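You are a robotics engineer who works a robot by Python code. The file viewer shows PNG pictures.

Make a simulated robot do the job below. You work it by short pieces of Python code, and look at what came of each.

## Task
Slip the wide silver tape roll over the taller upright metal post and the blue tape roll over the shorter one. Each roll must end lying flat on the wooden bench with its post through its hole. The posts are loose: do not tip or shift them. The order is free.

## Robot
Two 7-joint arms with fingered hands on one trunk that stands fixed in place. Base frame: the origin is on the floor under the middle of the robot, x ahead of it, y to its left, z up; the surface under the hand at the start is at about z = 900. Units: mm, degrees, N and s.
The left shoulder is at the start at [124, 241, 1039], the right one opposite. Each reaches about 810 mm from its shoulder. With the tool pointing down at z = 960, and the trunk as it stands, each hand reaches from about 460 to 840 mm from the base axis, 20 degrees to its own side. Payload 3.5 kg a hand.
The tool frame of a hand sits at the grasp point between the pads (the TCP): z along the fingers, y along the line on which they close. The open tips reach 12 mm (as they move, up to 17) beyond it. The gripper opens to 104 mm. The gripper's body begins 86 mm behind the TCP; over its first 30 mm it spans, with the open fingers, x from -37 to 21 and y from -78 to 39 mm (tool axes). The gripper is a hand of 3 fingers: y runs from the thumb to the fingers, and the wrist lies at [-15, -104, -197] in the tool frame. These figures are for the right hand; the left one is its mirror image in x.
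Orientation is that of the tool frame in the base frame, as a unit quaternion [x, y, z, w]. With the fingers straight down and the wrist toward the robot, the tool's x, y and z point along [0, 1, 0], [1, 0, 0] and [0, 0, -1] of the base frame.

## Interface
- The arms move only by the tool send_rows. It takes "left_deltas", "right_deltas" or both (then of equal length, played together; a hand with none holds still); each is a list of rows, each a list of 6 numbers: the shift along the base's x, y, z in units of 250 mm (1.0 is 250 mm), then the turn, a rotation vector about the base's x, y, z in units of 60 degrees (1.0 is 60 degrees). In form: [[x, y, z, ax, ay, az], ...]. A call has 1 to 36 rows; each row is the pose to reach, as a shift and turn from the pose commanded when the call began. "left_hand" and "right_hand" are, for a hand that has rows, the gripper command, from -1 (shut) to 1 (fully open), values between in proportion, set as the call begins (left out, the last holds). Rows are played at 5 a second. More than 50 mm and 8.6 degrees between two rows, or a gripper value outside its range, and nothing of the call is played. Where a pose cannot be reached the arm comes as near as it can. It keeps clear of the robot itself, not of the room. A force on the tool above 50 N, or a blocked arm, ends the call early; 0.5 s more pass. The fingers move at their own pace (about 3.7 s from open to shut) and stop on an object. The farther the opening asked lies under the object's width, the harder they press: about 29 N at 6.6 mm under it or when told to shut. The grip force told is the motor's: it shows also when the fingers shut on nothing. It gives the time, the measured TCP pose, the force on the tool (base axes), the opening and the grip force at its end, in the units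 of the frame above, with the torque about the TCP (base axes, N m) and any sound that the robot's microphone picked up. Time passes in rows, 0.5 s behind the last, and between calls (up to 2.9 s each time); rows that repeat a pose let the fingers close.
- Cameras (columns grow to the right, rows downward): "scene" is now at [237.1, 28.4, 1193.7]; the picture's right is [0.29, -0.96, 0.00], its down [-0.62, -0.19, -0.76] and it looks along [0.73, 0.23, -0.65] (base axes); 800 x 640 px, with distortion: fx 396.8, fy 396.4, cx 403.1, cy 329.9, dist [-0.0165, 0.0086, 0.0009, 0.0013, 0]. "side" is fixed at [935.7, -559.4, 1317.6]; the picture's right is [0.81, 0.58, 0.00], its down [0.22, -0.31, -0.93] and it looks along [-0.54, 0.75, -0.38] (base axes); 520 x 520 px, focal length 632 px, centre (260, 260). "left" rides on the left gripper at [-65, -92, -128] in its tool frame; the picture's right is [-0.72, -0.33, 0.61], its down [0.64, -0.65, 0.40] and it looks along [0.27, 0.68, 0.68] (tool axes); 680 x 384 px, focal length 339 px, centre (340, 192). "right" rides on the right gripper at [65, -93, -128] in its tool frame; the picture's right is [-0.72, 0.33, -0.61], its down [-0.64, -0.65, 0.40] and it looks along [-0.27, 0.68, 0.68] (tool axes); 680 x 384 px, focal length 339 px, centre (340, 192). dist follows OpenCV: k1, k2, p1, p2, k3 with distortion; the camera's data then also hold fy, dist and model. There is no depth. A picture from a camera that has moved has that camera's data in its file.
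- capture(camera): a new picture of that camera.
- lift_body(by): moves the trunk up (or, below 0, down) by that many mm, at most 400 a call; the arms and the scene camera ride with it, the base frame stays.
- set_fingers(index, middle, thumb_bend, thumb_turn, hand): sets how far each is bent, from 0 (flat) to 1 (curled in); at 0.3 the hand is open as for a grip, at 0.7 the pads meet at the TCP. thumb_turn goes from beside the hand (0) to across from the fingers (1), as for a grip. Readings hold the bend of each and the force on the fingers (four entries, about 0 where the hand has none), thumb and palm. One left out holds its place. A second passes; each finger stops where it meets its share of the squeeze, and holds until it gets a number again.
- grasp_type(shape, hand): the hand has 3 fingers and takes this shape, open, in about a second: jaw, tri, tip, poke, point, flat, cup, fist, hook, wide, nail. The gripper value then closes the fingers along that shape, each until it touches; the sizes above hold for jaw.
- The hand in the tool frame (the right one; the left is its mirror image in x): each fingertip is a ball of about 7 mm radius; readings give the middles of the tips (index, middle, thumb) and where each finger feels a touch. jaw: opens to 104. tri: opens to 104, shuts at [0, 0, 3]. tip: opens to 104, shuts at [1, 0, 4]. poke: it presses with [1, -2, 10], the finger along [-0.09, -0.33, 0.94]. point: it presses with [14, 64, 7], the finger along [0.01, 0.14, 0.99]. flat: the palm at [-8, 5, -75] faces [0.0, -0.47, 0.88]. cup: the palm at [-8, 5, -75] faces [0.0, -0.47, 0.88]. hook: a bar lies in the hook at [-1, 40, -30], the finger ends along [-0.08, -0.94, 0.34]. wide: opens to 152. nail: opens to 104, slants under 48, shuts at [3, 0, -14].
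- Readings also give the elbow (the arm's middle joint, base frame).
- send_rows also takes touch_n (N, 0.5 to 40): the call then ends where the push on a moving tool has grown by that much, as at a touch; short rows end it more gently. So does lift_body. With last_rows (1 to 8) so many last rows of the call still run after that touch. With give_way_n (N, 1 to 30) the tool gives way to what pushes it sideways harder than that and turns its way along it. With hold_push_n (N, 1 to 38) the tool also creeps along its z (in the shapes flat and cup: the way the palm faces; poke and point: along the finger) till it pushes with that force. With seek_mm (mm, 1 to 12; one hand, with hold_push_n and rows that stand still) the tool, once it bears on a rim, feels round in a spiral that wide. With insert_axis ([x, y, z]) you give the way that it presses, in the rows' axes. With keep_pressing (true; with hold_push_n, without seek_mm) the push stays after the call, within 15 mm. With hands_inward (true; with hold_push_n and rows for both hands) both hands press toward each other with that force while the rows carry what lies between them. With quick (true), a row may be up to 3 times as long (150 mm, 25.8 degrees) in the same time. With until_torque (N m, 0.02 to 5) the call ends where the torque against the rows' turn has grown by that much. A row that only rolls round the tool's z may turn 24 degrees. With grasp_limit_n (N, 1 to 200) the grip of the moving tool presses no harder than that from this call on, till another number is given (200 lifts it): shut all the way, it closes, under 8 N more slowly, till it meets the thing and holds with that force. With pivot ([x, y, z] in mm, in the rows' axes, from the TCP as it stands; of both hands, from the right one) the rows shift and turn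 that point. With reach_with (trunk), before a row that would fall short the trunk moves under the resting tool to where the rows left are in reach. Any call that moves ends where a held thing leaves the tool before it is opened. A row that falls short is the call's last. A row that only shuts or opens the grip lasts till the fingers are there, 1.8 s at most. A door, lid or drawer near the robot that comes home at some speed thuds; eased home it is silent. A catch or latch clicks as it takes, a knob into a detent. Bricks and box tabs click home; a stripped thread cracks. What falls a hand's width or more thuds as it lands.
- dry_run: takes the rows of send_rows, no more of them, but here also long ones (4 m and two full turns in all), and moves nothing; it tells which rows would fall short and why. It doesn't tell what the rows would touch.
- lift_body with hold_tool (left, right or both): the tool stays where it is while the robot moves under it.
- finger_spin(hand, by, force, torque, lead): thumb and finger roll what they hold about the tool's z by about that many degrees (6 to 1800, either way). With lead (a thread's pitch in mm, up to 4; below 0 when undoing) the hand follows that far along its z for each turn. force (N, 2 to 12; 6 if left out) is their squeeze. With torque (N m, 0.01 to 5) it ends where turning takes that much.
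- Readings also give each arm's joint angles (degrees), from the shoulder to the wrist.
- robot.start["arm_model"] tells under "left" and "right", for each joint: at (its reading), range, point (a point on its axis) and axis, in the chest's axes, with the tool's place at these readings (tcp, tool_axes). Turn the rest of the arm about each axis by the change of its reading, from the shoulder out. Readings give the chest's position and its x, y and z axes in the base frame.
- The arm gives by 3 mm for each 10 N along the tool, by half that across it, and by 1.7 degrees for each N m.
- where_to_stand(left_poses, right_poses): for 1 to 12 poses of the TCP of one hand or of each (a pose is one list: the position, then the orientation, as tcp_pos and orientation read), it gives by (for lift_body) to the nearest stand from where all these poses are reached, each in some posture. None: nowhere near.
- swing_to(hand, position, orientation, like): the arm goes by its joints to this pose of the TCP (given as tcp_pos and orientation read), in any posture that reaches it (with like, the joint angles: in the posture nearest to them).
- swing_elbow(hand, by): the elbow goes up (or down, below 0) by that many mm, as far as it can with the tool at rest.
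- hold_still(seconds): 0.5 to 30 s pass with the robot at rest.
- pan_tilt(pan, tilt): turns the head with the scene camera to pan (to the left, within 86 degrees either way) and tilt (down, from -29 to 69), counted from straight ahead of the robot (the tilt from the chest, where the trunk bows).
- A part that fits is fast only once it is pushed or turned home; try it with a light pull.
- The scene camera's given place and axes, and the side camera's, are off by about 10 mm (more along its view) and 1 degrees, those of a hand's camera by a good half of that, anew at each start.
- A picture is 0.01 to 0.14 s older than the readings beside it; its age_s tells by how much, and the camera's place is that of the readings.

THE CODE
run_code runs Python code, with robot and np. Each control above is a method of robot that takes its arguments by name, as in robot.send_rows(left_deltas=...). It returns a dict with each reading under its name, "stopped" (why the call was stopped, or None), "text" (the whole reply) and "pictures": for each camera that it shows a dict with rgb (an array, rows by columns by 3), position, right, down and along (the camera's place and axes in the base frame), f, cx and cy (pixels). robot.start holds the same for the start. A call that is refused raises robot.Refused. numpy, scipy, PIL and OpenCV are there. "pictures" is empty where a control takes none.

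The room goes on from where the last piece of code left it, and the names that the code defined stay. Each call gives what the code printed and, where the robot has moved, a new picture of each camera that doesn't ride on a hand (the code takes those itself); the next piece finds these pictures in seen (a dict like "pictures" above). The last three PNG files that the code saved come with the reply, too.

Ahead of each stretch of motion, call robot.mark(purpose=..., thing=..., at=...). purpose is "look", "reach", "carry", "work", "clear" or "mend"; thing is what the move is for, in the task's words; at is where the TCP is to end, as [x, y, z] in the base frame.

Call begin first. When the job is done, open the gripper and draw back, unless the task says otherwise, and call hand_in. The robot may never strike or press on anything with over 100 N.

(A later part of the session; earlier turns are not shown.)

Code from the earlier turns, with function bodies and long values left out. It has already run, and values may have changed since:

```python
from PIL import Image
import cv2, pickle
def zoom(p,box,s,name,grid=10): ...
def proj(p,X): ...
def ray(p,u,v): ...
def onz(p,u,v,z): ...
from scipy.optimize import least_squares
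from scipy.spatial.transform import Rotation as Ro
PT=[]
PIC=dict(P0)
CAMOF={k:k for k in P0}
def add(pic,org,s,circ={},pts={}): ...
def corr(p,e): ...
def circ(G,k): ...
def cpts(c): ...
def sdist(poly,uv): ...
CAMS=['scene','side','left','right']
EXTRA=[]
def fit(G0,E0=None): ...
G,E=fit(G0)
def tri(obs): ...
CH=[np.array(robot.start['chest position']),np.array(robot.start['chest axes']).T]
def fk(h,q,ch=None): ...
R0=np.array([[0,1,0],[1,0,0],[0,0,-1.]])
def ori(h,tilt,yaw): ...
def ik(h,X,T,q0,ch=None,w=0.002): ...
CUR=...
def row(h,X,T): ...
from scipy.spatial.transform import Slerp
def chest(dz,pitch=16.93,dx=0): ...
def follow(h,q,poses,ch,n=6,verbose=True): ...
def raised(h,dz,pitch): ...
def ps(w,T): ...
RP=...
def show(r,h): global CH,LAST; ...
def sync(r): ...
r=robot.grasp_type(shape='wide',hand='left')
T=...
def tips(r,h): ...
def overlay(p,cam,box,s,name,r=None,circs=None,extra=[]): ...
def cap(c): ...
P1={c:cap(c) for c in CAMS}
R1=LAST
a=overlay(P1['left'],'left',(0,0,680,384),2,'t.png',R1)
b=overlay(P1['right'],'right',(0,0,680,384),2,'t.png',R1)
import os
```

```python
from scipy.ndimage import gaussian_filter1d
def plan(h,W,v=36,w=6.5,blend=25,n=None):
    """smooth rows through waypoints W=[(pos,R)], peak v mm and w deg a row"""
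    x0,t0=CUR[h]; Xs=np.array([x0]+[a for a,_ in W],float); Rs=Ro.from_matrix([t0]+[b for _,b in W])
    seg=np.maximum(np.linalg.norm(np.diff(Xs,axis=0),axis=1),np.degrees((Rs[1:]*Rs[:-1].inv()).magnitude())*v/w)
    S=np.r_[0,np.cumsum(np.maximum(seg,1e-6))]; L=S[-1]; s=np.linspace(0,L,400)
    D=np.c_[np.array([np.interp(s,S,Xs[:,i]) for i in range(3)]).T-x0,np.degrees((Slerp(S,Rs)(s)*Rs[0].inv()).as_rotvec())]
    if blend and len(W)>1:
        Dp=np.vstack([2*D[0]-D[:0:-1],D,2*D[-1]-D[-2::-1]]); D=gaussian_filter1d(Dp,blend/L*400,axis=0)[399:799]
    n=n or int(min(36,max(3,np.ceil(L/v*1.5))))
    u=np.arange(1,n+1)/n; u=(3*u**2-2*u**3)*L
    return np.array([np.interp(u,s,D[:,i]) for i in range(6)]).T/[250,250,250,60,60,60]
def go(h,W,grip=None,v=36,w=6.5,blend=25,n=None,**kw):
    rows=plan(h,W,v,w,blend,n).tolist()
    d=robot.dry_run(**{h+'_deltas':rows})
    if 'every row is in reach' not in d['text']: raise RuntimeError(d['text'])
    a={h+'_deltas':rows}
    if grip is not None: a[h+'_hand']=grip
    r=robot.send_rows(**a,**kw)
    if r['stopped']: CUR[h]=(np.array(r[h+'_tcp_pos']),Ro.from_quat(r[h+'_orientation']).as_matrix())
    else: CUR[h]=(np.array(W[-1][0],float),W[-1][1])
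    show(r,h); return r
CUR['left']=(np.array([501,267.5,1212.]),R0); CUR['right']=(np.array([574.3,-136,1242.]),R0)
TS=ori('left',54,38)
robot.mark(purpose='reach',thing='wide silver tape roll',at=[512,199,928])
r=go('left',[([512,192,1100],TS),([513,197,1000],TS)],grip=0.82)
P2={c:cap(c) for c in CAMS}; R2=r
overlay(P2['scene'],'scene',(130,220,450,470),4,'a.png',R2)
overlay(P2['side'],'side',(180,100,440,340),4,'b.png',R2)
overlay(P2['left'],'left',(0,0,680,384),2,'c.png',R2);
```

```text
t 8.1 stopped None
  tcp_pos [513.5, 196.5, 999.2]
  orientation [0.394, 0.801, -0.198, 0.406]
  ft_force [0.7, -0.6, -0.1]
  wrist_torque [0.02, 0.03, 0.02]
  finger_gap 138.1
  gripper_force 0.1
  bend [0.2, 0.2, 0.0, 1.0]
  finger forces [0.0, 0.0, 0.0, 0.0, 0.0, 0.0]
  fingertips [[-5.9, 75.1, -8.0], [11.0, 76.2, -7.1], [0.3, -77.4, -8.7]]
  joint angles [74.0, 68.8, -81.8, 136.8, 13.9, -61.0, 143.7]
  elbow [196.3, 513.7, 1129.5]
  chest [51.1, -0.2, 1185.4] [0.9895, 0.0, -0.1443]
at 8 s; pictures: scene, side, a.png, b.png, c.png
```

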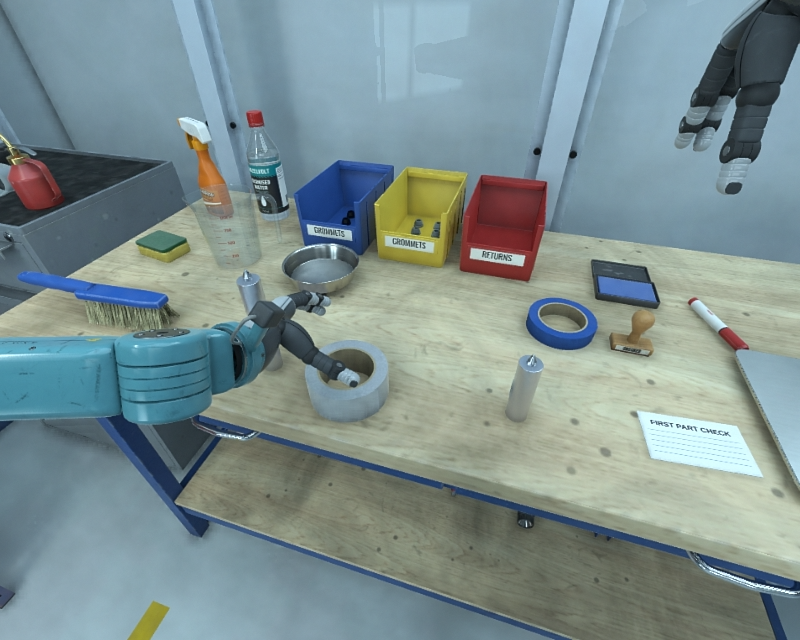

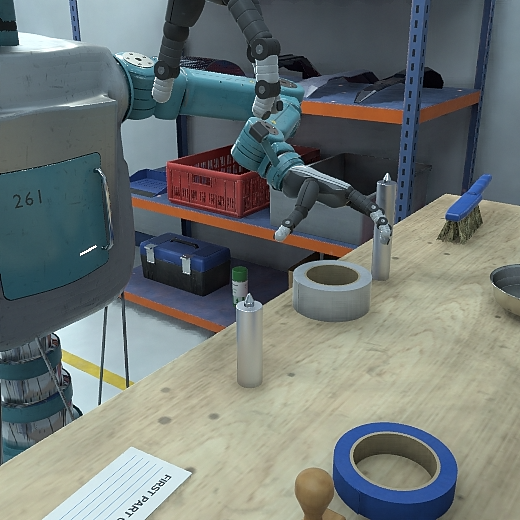

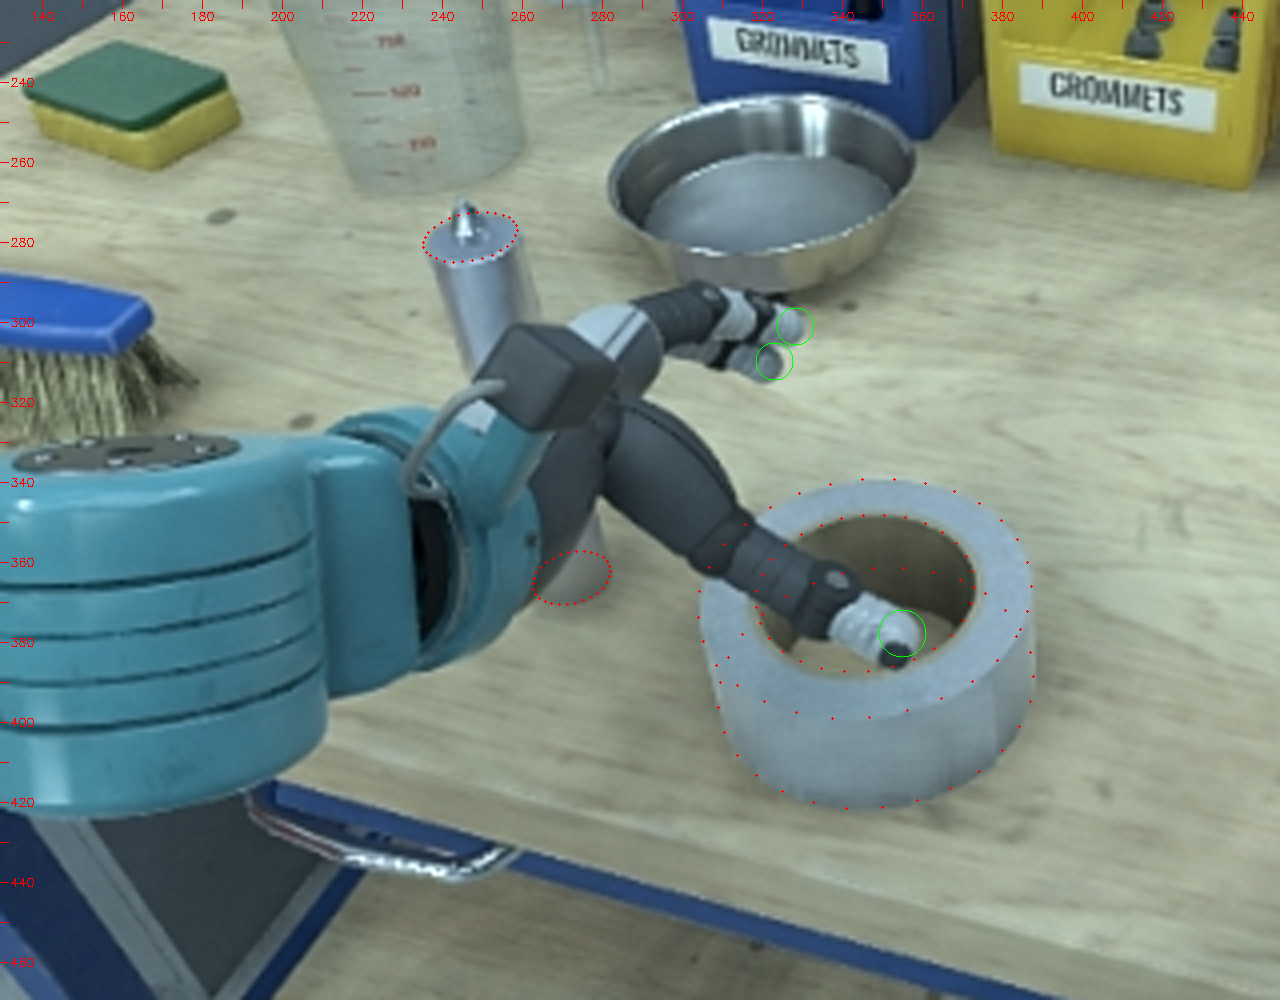

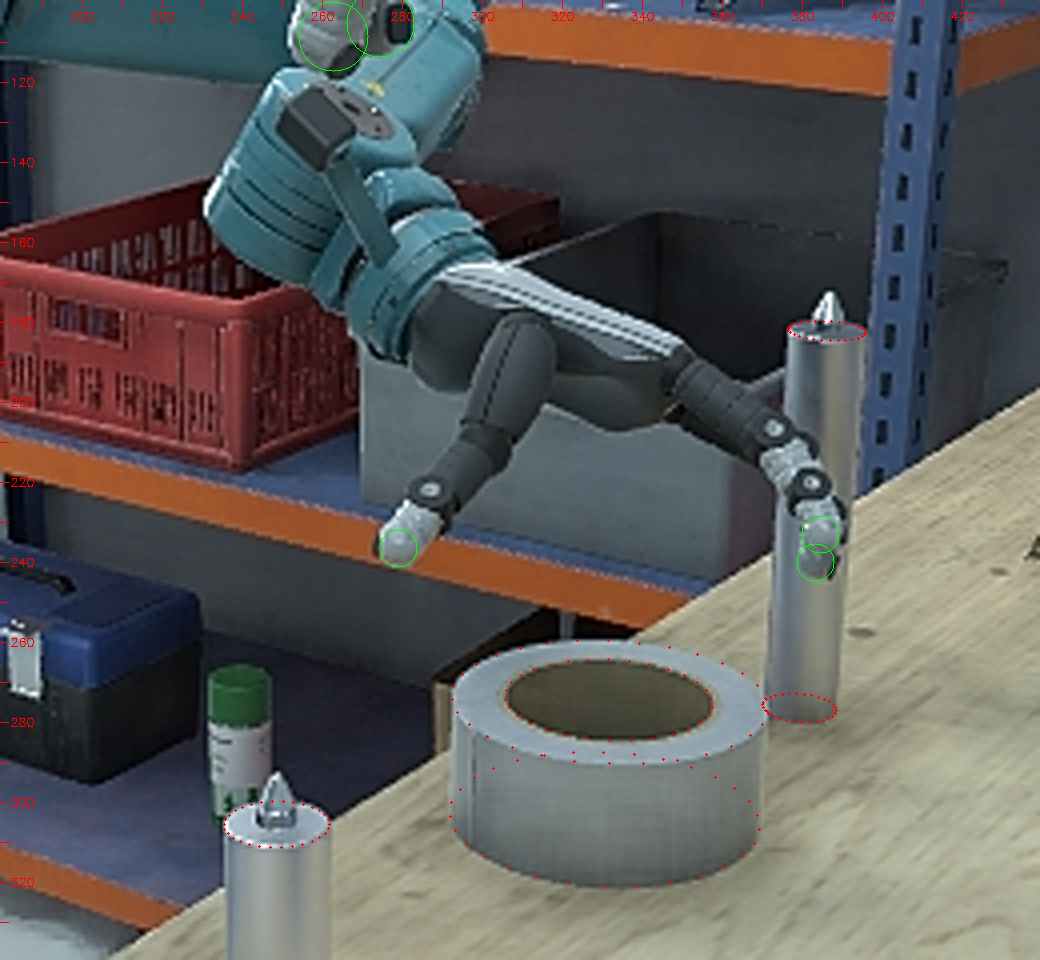

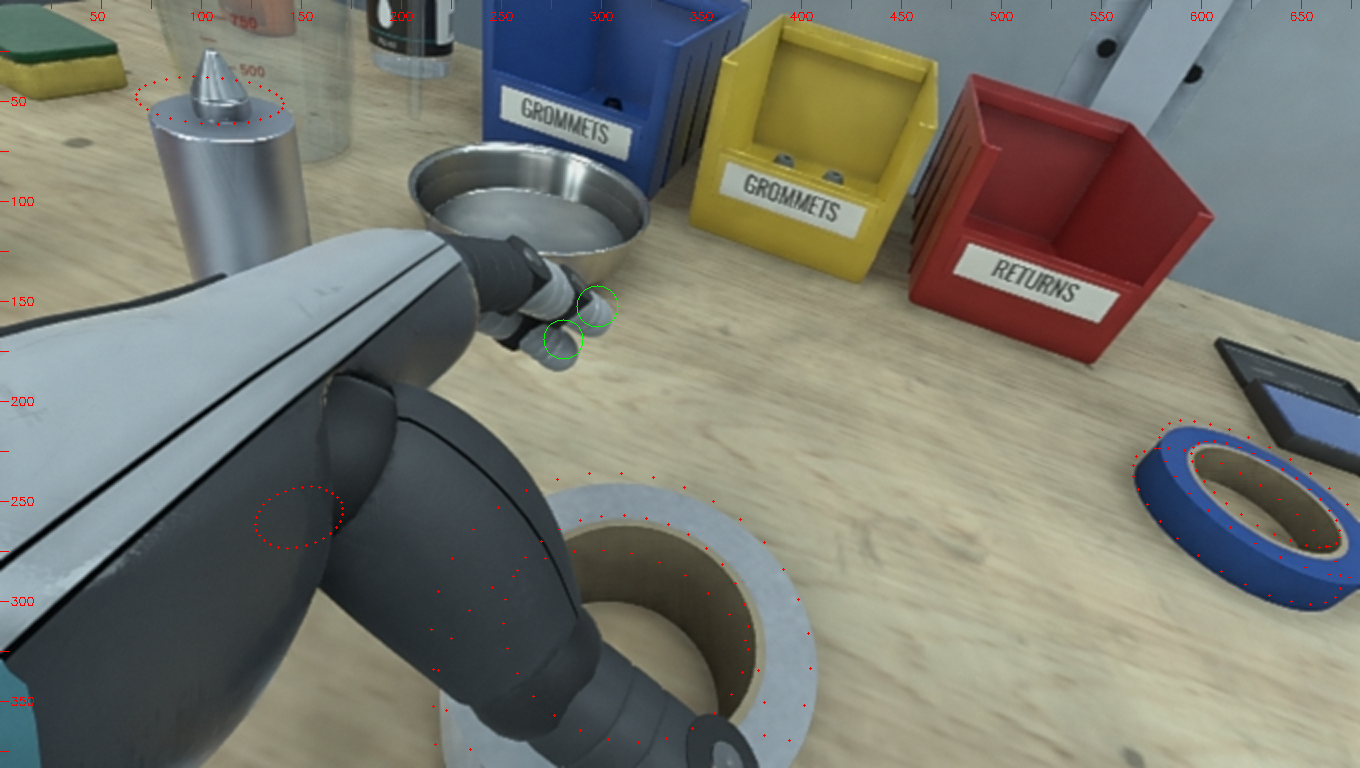

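```python
def reg(name,p,cam): PIC[name]=p; CAMOF[name]=cam
reg('left2',P2['left'],'left');reg('scene2',P2['scene'],'scene');reg('side2',P2['side'],'side');reg('scene1',P1['scene'],'scene');reg('right1',P1['right'],'right');reg('left1',P1['left'],'left')
add('left2',(0,0),2,{'Tt':[(148,115),(295,121),(225,141),(170,131),(275,136),(175,98)],'Sot':[(625,483),(818,670),(750,538),(550,493),(790,752)],'Sit':[(620,524),(756,650),(700,555),(735,708)],'Sib':[(610,601),(680,635),(716,700)],
 'Bot':[(1185,427),(1160,445),(1270,448),(1340,582),(1240,545)],'Bit':[(1194,458),(1342,545),(1270,470),(1260,527)],'Bob':[(1134,480),(1310,611),(1200,563)]},{'Ttip':(211,49),'K6':(78,143)})
add('scene2',(130,220),4,{'Tt':[(428,247),(522,232),(465,265)],'Tb':[(570,604),(611,575)],'Sot':[(880,479),(1035,590),(860,719),(700,610)],'Sit':[(875,515),(976,590),(860,678)],'Sob':[(865,808),(760,775),(1000,752)]},{'Ttip':(464,201),'K4':(847,306)})
t1l,t1r,t2=tips(R1,'left'),tips(R1,'right'),tips(R2,'left')
EXTRA[:]=[('left1',t1l[0],(291.5,151.5),4),('left1',t1l[1],(276,173),4),('right1',t1r[0],(364,191),3),('right1',t1r[1],(382.5,209.5),3),
('scene1',t1l[0],(294.2,138.7),2),('scene1',t1l[1],(280,140.5),2),('scene1',t1r[0],(681.2,141.5),2),('scene1',t1r[1],(700,143.7),2),
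('left2',t2[0],(297,158.5),3),('left2',t2[1],(279,175),3),('scene2',t2[0],(327,301.3),1.5),('scene2',t2[1],(321,310.7),1.5),('scene2',t2[2],(354.5,378),2),
('side2',t2[0],(384.7,233.2),1),('side2',t2[1],(383.7,240.2),1),('side2',t2[2],(279.7,236.5),1),('side2',t1r[1],(261.8,110),2)]
G,E=fit(G,E)
# hand landmarks in the tool frame
C2={c:corr(P2[c],E[c]) for c in CAMS}
def tool(X,r,h): return Ro.from_quat(r[h+'_orientation']).as_matrix().T@(X-np.array(r[h+'_tcp_pos']))
LM={'knuckle stripe':((640,310),(682,350),(450,245)),'PIP':((710,294),(774,428),(534,263)),'thumbIP':((838,580),(431,490),(735,752)),'web':((615,400),(522,313),(365,378))}
for k,(a,b,c) in LM.items():
    X=tri([(C2['scene'],np.array(a)/4+(130,220)),(C2['side'],np.array(b)/4+(180,100)),(C2['left'],np.array(c)/2)])
    print(k,tool(X,R2,'left').round())
```

```text
rms 8.220219322245375 141.0331527864877
{'z0': (898.9, 0.7), 'Tx': (528.9, 0.7), 'Ty': (330.3, 0.7), 'Tr': (14.9, 0.1), 'Th': (159.3, 0.5), 'Ttp': (15.4, 0.3), 'Px': (542.6, 0.8), 'Py': (-43.7, 0.6), 'Pr': (14.9, 0.2), 'Ph': (99.0, 0.5), 'Ptp': (16.0, 0.6), 'Sx': (514.8, 0.6), 'Sy': (195.1, 0.5), 'Sro': (57.5, 0.2), 'Sri': (37.9, 0.2), 'Sh': (47.6, 0.3), 'Bx': (753.9, 1.1), 'By': (-100.9, 0.6), 'Bro': (56.3, 0.2), 'Bri': (38.1, 0.2), 'Bh': (24.2, 0.3)}
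scene [ 16.88  -0.8  -10.69  -0.35   0.49   0.19]
side [-1.02  2.53  2.95  0.18 -0.45 -0.02]
left [ 3.68 -2.73 -7.24 -0.34  0.52  0.36]
right [-3.16 -7.78 10.28  0.34  0.25 -0.42]
knuckle stripe [-21.  29. -79.]
PIP [-17.  60. -46.]
thumbIP [ -9. -65. -27.]
web [-22. -28. -98.]
at 8 s; pictures: none, as the robot has not moved
```

```python
PT[:]=[o for o in PT if not (o[0]=='left2' and o[1]=='K6')]
G,E=fit(G,E)
a=zoom(P2['side'],(260,160,400,255),8,'t.png')
Image.fromarray(a).save('a.png')
a=zoom(P2['scene'],(260,280,380,400),8,'b.png')
a=zoom(P1['scene'],(660,0,800,210),4,'t.png'); b=zoom(P1['side'],(130,0,300,210),4,'t.png')
Image.fromarray(np.hstack([a,b])).save('c.png'); os.remove('t.png')
```

```text
rms 0.8896412647302263 4.27805264729056
{'z0': (898.9, 0.7), 'Tx': (529.0, 0.7), 'Ty': (330.4, 0.7), 'Tr': (14.9, 0.1), 'Th': (159.5, 0.5), 'Ttp': (15.4, 0.3), 'Px': (542.3, 0.8), 'Py': (-43.5, 0.6), 'Pr': (14.9, 0.2), 'Ph': (99.1, 0.5), 'Ptp': (16.0, 0.6), 'Sx': (514.7, 0.6), 'Sy': (195.3, 0.5), 'Sro': (57.5, 0.2), 'Sri': (37.9, 0.2), 'Sh': (47.7, 0.3), 'Bx': (753.3, 1.1), 'By': (-100.9, 0.6), 'Bro': (56.2, 0.2), 'Bri': (38.1, 0.2), 'Bh': (24.2, 0.3)}
scene [ 16.28  -1.   -10.79  -0.39   0.54   0.24]
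side [-1.    2.88  3.64  0.22 -0.45  0.07]
left [ 3.59 -2.52 -7.36 -0.28  0.53  0.47]
right [-3.29 -8.02 10.11  0.26  0.23 -0.41]
at 8 s; pictures: a.png, b.png, c.png
```

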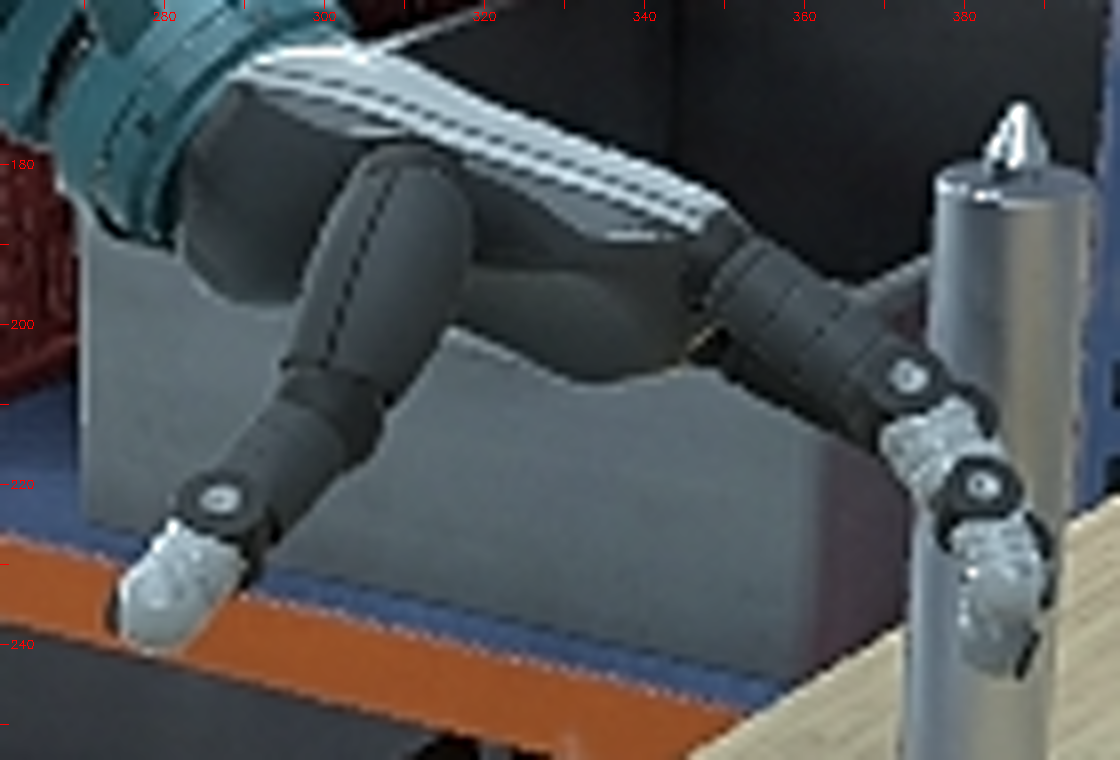

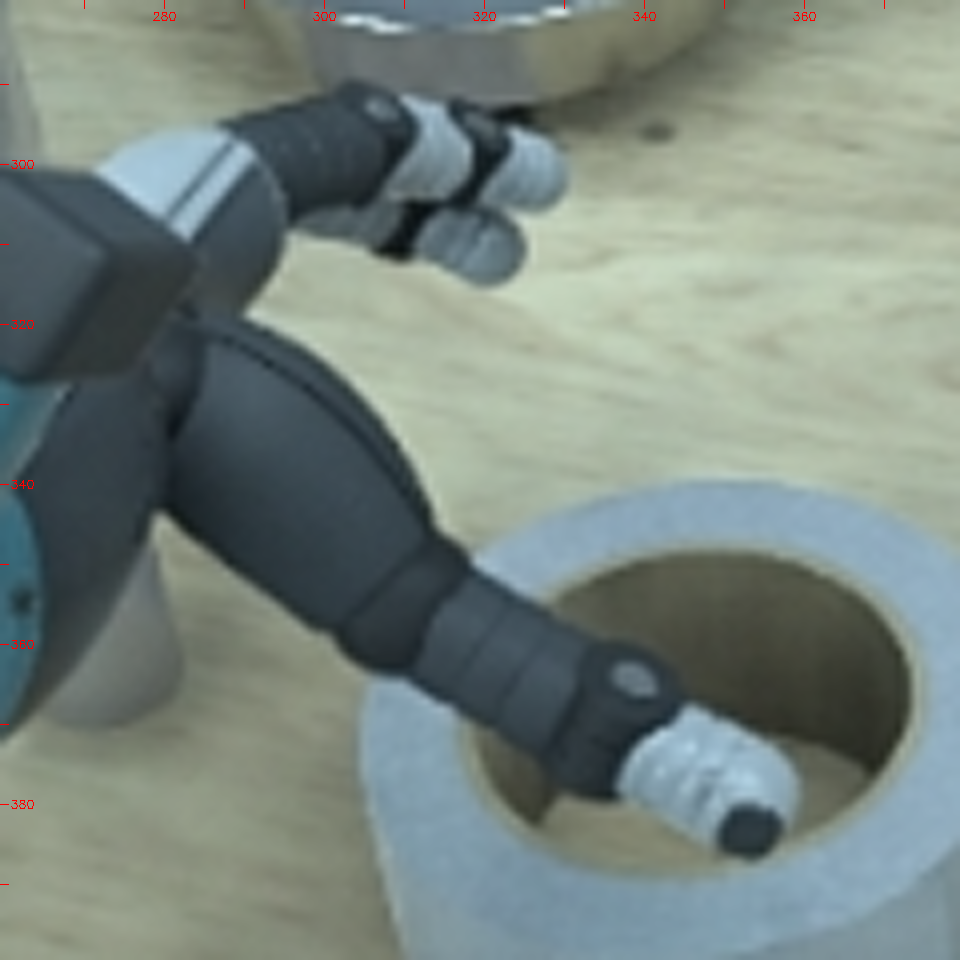

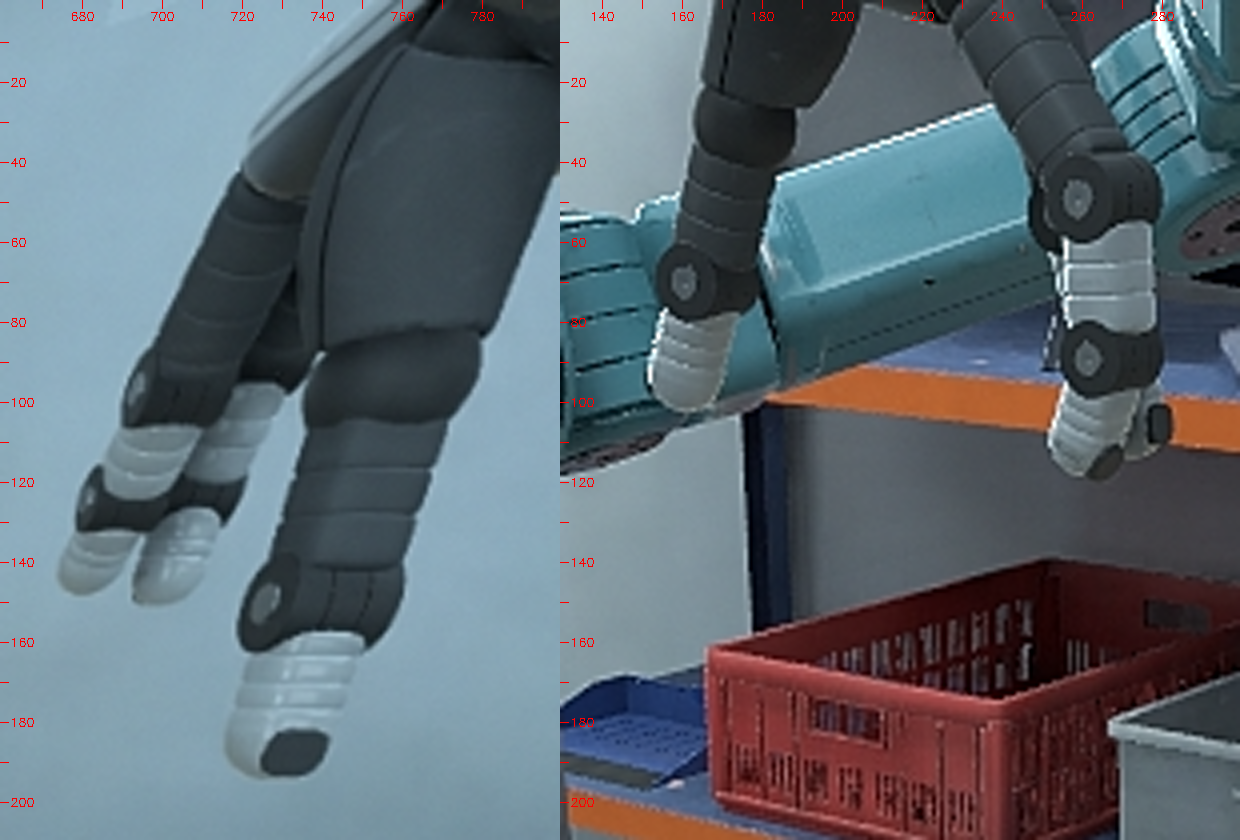

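```python
def ontool(p,cam,uv,r,h,x):
    c=corr(p,E[cam]); d=ray(c,*uv); T=Ro.from_quat(r[h+'_orientation']).as_matrix()
    o=tool(c['position'],r,h); d=T.T@d; return (o+d*(x-o[0])/d[0]).round(1)
for k,uv in {'tip':(164,95.5),'IP':(166.75,71),'MCP':(176.25,31.25)}.items(): print('jaw thumb',k,ontool(P1['side'],'side',uv,R1,'right',0))
for k,uv,x in [('tip',(261.8,110),-11),('DIP',(268,89.25),-12),('PIP',(264.5,48.75),-13)]: print('jaw middle',k,ontool(P1['side'],'side',uv,R1,'right',x))
C2={c:corr(P2[c],E[c]) for c in CAMS}; C1={c:corr(P1[c],E[c]) for c in CAMS}
for k,(a,b) in {'tip':((745,795),(160,608)),'IP':((612,725),(228,523)),'MCP':((405,605),(333,415)),'base':((230,410),(410,220)),'iPIP':((365,135),(905,395)),'iDIP':((478,148),(978,503)),'itip':((535,175),(997,585))}.items():
    print(k,tool(tri([(C2['scene'],np.array(a)/8+(260,280)),(C2['side'],np.array(b)/8+(260,160))]),R2,'left').round(1))
for k,(a,b) in {'tip':((283,742),(161.5,94.5)),'IP':((322,603),(166.75,71)),'MCP':((393,380),(176.25,31.25))}.items():
    print('jaw',k,tool(tri([(C1['scene'],np.array(a)/4+(660,0)),(C1['side'],b)]),R1,'right').round(1))
```

```text
jaw thumb tip [ -0.  -59.2   3. ]
jaw thumb IP [  0.  -54.  -18.7]
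jaw thumb MCP [  0.  -40.1 -52.2]
jaw middle tip [-11.   58.3   4.4]
jaw middle DIP [-12.   65.1 -12.2]
jaw middle PIP [-13.   62.5 -42. ]
tip [ -1.3 -77.   -8.4]
IP [  0.3 -64.4 -27.1]
MCP [  4.1 -43.1 -53.9]
base [-11.2 -28.2 -86.6]
iPIP [-11.2  61.3 -46.2]
iDIP [-10.8  71.6 -21.9]
itip [-7.2 74.4 -7.3]
jaw tip [ -4.3 -59.1   2.4]
jaw IP [ -2.9 -51.3 -19. ]
jaw MCP [ -0.8 -39.4 -52.1]
at 8 s; pictures: none, as the robot has not moved
```

```python
A138=dict(tb=(8,-28,-87),tm=(-1,-43,-54),ti=(0,-64.4,-27.1),tt=(0,-77.4,-8.7),ip=(11,61.3,-46.2),id=(8,72,-23),it=(6,75.1,-8),mp=(-13,66,-47),md=(-12,75,-22),mt=(-11,76.2,-7.1))
A104=dict(tb=(8,-28,-87),tm=(0,-40,-52),ti=(0,-53.5,-19),tt=(0,-59.5,2),ip=(11,57,-41),id=(8,63,-13),it=(6,58.3,3),mp=(-13,62.5,-42),md=(-12,65,-12),mt=(-11,58.7,3.6))
def sdf(P,c,ro,hh):
    v=P[:,:2]-c; rr=np.hypot(*v.T); a=rr-ro; b=P[:,2]-hh
    d=np.hypot(np.maximum(a,0),np.maximum(b,0))+np.minimum(np.maximum(a,b),0)
    n=np.c_[v/rr[:,None]*np.maximum(a,1e-6)[:,None],np.maximum(b,0)]; return d,n/np.linalg.norm(n,axis=1)[:,None]
def contacts(tilt,pitch,a,z,ro,hh,sf=None):
    T=Ro.from_euler('y',pitch,degrees=True).as_matrix()@ori('right',tilt,0)
    def cs(s,c):
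        out=[]
        for ch in [('tm','ti','tt'),('ip','id','it'),('mp','md','mt')]:
            ss=s if (sf is None or ch[0]=='tm') else sf
            J=[T@(np.array(A138[k])*(1-ss)+np.array(A104[k])*ss)+[0,a,z] for k in ch]
            P=np.vstack([np.linspace(J[0],J[1],60),np.linspace(J[1],J[2],60)]); rad=np.linspace(8.5,7,120)
            d,n=sdf(P,np.array([c,0]),ro,hh); i=(d-rad).argmin(); out.append((d[i]-rad[i],P[i]-n[i]*rad[i],n[i],i,J[2]))
        return out
    f=lambda x:(lambda o:[o[0][0],min(o[1][0],o[2][0])])(cs(*x))
    s=least_squares(f,[0,5]).x; o=cs(*s); g=o[0][1]-(o[1][1]+o[2][1])/2; g/=np.linalg.norm(g)
    an=lambda n,g:round(np.degrees(np.arccos(n@g)))
    palm=T@np.array([16,0,-76])+[0,a,z]
    print(f'tilt{tilt} p{pitch} a{a} z{z}: s {s[0]:.2f} c {s[1]:.1f} thumb@{o[0][3]} ang {an(o[0][2],g)} h {o[0][1][2]:.0f} nz {o[0][2][2]:.2f}| idx {an(o[1][2],-g)} h {o[1][4][2]:.0f} | mid {an(o[2][2],-g)} h {o[2][4][2]:.0f} @{o[2][3]}| palm clr {-palm[1]-15:.0f}')
for p in [0,-7]:
  for z in [24,32,38]:
    for a in [0,6,12]: contacts(54,p,a,z,57.5,48)
```

```text
tilt54 p0 a0 z24: s 0.09 c 4.9 thumb@17 ang 26 h 48 nz 0.30| idx 37 h 33 | mid 21 h 19 @119| palm clr 37
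tilt54 p0 a6 z24: s -0.22 c 6.5 thumb@11 ang 39 h 48 nz 0.53| idx 36 h 35 | mid 34 h 21 @15| palm clr 31
tilt54 p0 a12 z24: s -0.49 c 8.3 thumb@5 ang 50 h 48 nz 0.71| idx 41 h 37 | mid 35 h 22 @0| palm clr 25
tilt54 p0 a0 z32: s 0.36 c 4.2 thumb@41 ang 23 h 48 nz 0.41| idx 15 h 39 | mid 18 h 25 @119| palm clr 37
tilt54 p0 a6 z32: s 0.24 c 5.1 thumb@38 ang 31 h 48 nz 0.56| idx 18 h 40 | mid 13 h 26 @119| palm clr 31
tilt54 p0 a12 z32: s 0.14 c 6.0 thumb@36 ang 42 h 48 nz 0.66| idx 34 h 41 | mid 25 h 26 @20| palm clr 25
tilt54 p0 a0 z38: s 0.48 c 2.5 thumb@58 ang 27 h 48 nz 0.50| idx 9 h 44 | mid 15 h 30 @119| palm clr 37
tilt54 p0 a6 z38: s 0.43 c 3.3 thumb@56 ang 34 h 48 nz 0.61| idx 10 h 45 | mid 10 h 31 @119| palm clr 31
tilt54 p0 a12 z38: s 0.41 c 4.1 thumb@54 ang 39 h 48 nz 0.69| idx 16 h 45 | mid 6 h 31 @119| palm clr 25
tilt54 p-7 a0 z24: s 0.21 c 3.6 thumb@7 ang 25 h 47 nz 0.00| idx 28 h 41 | mid 23 h 27 @119| palm clr 37
tilt54 p-7 a6 z24: s -0.09 c 6.7 thumb@0 ang 29 h 48 nz 0.17| idx 29 h 43 | mid 39 h 29 @14| palm clr 31
tilt54 p-7 a12 z24: s -0.40 c 9.2 thumb@0 ang 25 h 48 nz 0.17| idx 41 h 46 | mid 39 h 32 @4| palm clr 25
tilt54 p-7 a0 z32: s 0.31 c 3.7 thumb@26 ang 19 h 48 nz 0.16| idx 22 h 48 | mid 21 h 34 @119| palm clr 37
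tilt54 p-7 a6 z32: s 0.19 c 5.9 thumb@22 ang 26 h 48 nz 0.33| idx 23 h 49 | mid 31 h 35 @34| palm clr 31
tilt54 p-7 a12 z32: s 0.04 c 7.4 thumb@18 ang 33 h 48 nz 0.49| idx 32 h 50 | mid 32 h 36 @31| palm clr 25
tilt54 p-7 a0 z38: s 0.45 c 3.6 thumb@41 ang 19 h 48 nz 0.28| idx 47 h 53 | mid 18 h 39 @119| palm clr 37
tilt54 p-7 a6 z38: s 0.39 c 5.3 thumb@39 ang 22 h 48 nz 0.38| idx 51 h 53 | mid 13 h 39 @119| palm clr 31
tilt54 p-7 a12 z38: s 0.31 c 6.3 thumb@36 ang 32 h 48 nz 0.51| idx 46 h 54 | mid 27 h 40 @49| palm clr 25
at 8 s; pictures: none, as the robot has not moved
```

```python
for t in [46,54]:
 for p,z in [(-3,33),(-3,37),(0,41),(4,38),(7,35)]:
    for a in [-3,2,6]: contacts(t,p,a,z,57.5,48)
print()
for p,z in [(-3,33),(-3,37),(0,37),(0,41),(4,38)]:
    for a in [0,4]: contacts(50,p,a,z,57.5,48,sf=0)
```

```text
tilt46 p-3 a-3 z33: s 0.41 c 3.0 thumb@46 ang 23 h 48 nz 0.37| idx 13 h 43 | mid 18 h 31 @119| palm clr 32
tilt46 p-3 a2 z33: s 0.33 c 3.8 thumb@45 ang 25 h 48 nz 0.46| idx 15 h 44 | mid 15 h 31 @119| palm clr 27
tilt46 p-3 a6 z33: s 0.29 c 4.5 thumb@44 ang 28 h 48 nz 0.52| idx 17 h 44 | mid 12 h 32 @119| palm clr 23
tilt46 p-3 a-3 z37: s 0.48 c 2.1 thumb@56 ang 23 h 48 nz 0.40| idx 9 h 47 | mid 17 h 34 @119| palm clr 32
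tilt46 p-3 a2 z37: s 0.43 c 2.9 thumb@55 ang 26 h 48 nz 0.47| idx 11 h 47 | mid 13 h 34 @119| palm clr 27
tilt46 p-3 a6 z37: s 0.41 c 3.5 thumb@54 ang 29 h 48 nz 0.53| idx 15 h 47 | mid 10 h 35 @119| palm clr 23
tilt46 p0 a-3 z41: s 0.57 c 1.0 thumb@83 ang 23 h 48 nz 0.43| idx 5 h 47 | mid 14 h 34 @119| palm clr 32
tilt46 p0 a2 z41: s 0.55 c 1.6 thumb@82 ang 26 h 48 nz 0.48| idx 5 h 47 | mid 10 h 34 @119| palm clr 27
tilt46 p0 a6 z41: s 0.54 c 1.9 thumb@80 ang 30 h 48 nz 0.55| idx 7 h 47 | mid 7 h 34 @119| palm clr 23
tilt46 p4 a-3 z38: s 0.57 c 1.2 thumb@86 ang 25 h 48 nz 0.52| idx 8 h 39 | mid 15 h 26 @119| palm clr 32
tilt46 p4 a2 z38: s 0.55 c 1.7 thumb@85 ang 27 h 48 nz 0.56| idx 8 h 39 | mid 12 h 26 @119| palm clr 27
tilt46 p4 a6 z38: s 0.53 c 1.7 thumb@84 ang 30 h 48 nz 0.61| idx 8 h 39 | mid 9 h 26 @119| palm clr 23
tilt46 p7 a-3 z35: s 0.55 c 1.5 thumb@86 ang 25 h 48 nz 0.56| idx 11 h 33 | mid 17 h 20 @119| palm clr 32
tilt46 p7 a2 z35: s 0.52 c 1.7 thumb@85 ang 29 h 48 nz 0.63| idx 11 h 33 | mid 14 h 20 @119| palm clr 27
tilt46 p7 a6 z35: s 0.50 c 1.7 thumb@84 ang 36 h 48 nz 0.68| idx 21 h 33 | mid 7 h 20 @119| palm clr 23
tilt54 p-3 a-3 z33: s 0.41 c 3.1 thumb@38 ang 21 h 48 nz 0.26| idx 17 h 43 | mid 20 h 29 @119| palm clr 40
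tilt54 p-3 a2 z33: s 0.30 c 4.3 thumb@36 ang 23 h 48 nz 0.38| idx 18 h 44 | mid 17 h 30 @119| palm clr 35
tilt54 p-3 a6 z33: s 0.23 c 5.2 thumb@34 ang 26 h 48 nz 0.47| idx 21 h 45 | mid 14 h 31 @119| palm clr 31
tilt54 p-3 a-3 z37: s 0.46 c 2.4 thumb@49 ang 22 h 48 nz 0.33| idx 12 h 47 | mid 19 h 33 @119| palm clr 40
tilt54 p-3 a2 z37: s 0.39 c 3.4 thumb@47 ang 25 h 48 nz 0.44| idx 14 h 48 | mid 15 h 33 @119| palm clr 35
tilt54 p-3 a6 z37: s 0.35 c 4.3 thumb@45 ang 30 h 48 nz 0.53| idx 17 h 48 | mid 12 h 34 @119| palm clr 31
tilt54 p0 a-3 z41: s 0.56 c 1.3 thumb@76 ang 23 h 48 nz 0.41| idx 7 h 47 | mid 15 h 33 @119| palm clr 40
tilt54 p0 a2 z41: s 0.52 c 1.9 thumb@73 ang 28 h 48 nz 0.51| idx 5 h 47 | mid 11 h 33 @119| palm clr 35
tilt54 p0 a6 z41: s 0.51 c 2.4 thumb@71 ang 31 h 48 nz 0.57| idx 10 h 47 | mid 8 h 33 @119| palm clr 31
tilt54 p4 a-3 z38: s 0.56 c 1.5 thumb@79 ang 24 h 48 nz 0.50| idx 10 h 39 | mid 16 h 25 @119| palm clr 40
tilt54 p4 a2 z38: s 0.53 c 2.0 thumb@77 ang 28 h 48 nz 0.58| idx 8 h 40 | mid 13 h 25 @119| palm clr 35
tilt54 p4 a6 z38: s 0.50 c 2.2 thumb@75 ang 33 h 48 nz 0.64| idx 7 h 40 | mid 9 h 25 @119| palm clr 31
tilt54 p7 a-3 z35: s 0.53 c 1.8 thumb@78 ang 25 h 48 nz 0.57| idx 13 h 33 | mid 18 h 19 @119| palm clr 40
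tilt54 p7 a2 z35: s 0.49 c 2.0 thumb@77 ang 29 h 48 nz 0.63| idx 11 h 33 | mid 15 h 19 @119| palm clr 35
tilt54 p7 a6 z35: s 0.46 c 2.2 thumb@75 ang 37 h 48 nz 0.70| idx 21 h 33 | mid 8 h 19 @119| palm clr 31

tilt50 p-3 a0 z33: s 0.81 c 9.1 thumb@41 ang 17 h 48 nz 0.21| idx 24 h 47 | mid 18 h 33 @114| palm clr 33
tilt50 p-3 a4 z33: s 0.67 c 8.9 thumb@39 ang 26 h 48 nz 0.36| idx 21 h 47 | mid 28 h 33 @32| palm clr 29
tilt50 p-3 a0 z37: s 1.02 c 10.6 thumb@50 ang 15 h 48 nz 0.21| idx 26 h 51 | mid 16 h 37 @116| palm clr 33
tilt50 p-3 a4 z37: s 0.93 c 10.5 thumb@49 ang 21 h 48 nz 0.30| idx 24 h 51 | mid 25 h 37 @45| palm clr 29
tilt50 p0 a0 z37: s 0.98 c 10.0 thumb@55 ang 20 h 48 nz 0.35| idx 21 h 47 | mid 14 h 33 @119| palm clr 33
tilt50 p0 a4 z37: s 0.90 c 9.8 thumb@54 ang 29 h 48 nz 0.45| idx 19 h 47 | mid 25 h 33 @34| palm clr 29
tilt50 p0 a0 z41: s 1.15 c 11.2 thumb@72 ang 13 h 48 nz 0.22| idx 26 h 51 | mid 12 h 37 @119| palm clr 33
tilt50 p0 a4 z41: s 1.11 c 11.2 thumb@70 ang 16 h 48 nz 0.30| idx 25 h 51 | mid 11 h 37 @109| palm clr 29
tilt50 p4 a0 z38: s 1.03 c 9.9 thumb@74 ang 18 h 48 nz 0.35| idx 16 h 42 | mid 12 h 29 @119| palm clr 33
tilt50 p4 a4 z38: s 0.97 c 9.5 thumb@73 ang 21 h 48 nz 0.43| idx 18 h 42 | mid 9 h 29 @119| palm clr 29
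at 8 s; pictures: none, as the robot has not moved
```

```python
def orip(h,tilt,yaw,pitch): return Ro.from_euler('z',yaw,degrees=True).as_matrix()@Ro.from_euler('y',pitch,degrees=True).as_matrix()@ori(h,tilt,0)
TS=orip('left',51,38,-2)
yv=np.array([np.cos(np.radians(38)),np.sin(np.radians(38)),0])
XS=np.array([G['Sx'],G['Sy'],G['z0']+34])-5*yv; print(XS)
robot.mark(purpose='reach',thing='wide silver tape roll',at=XS.round().tolist())
r=go('left',[(XS,TS)],v=16)
P3={c:cap(c) for c in CAMS}; R3=r
overlay(P3['scene'],'scene',(240,300,420,450),6,'a.png',R3)
overlay(P3['side'],'side',(250,190,420,330),6,'b.png',R3)
overlay(P3['left'],'left',(0,0,680,384),2,'c.png',R3);
```

```text
[510.74580109 192.19843397 932.85412872]
t 9.9 stopped None
  tcp_pos [511.1, 192.7, 934.9]
  orientation [0.401, 0.808, -0.175, 0.395]
  ft_force [0.3, 0.8, -0.7]
  wrist_torque [0.01, 0.01, 0.0]
  finger_gap 138.1
  gripper_force 0.0
  bend [0.2, 0.2, 0.0, 1.0]
  finger forces [0.0, 0.0, 0.0, 0.0, 0.0, 0.1]
  fingertips [[-5.9, 75.1, -8.0], [11.0, 76.2, -7.1], [0.3, -77.4, -8.7]]
  joint angles [67.5, 64.3, -87.8, 132.1, 0.1, -61.7, 148.2]
  elbow [205.7, 499.6, 1102.2]
  chest [52.5, -0.6, 1184.6] [0.9894, 0.0, -0.1452]
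at 10 s; pictures: scene, side, a.png, b.png, c.png
```

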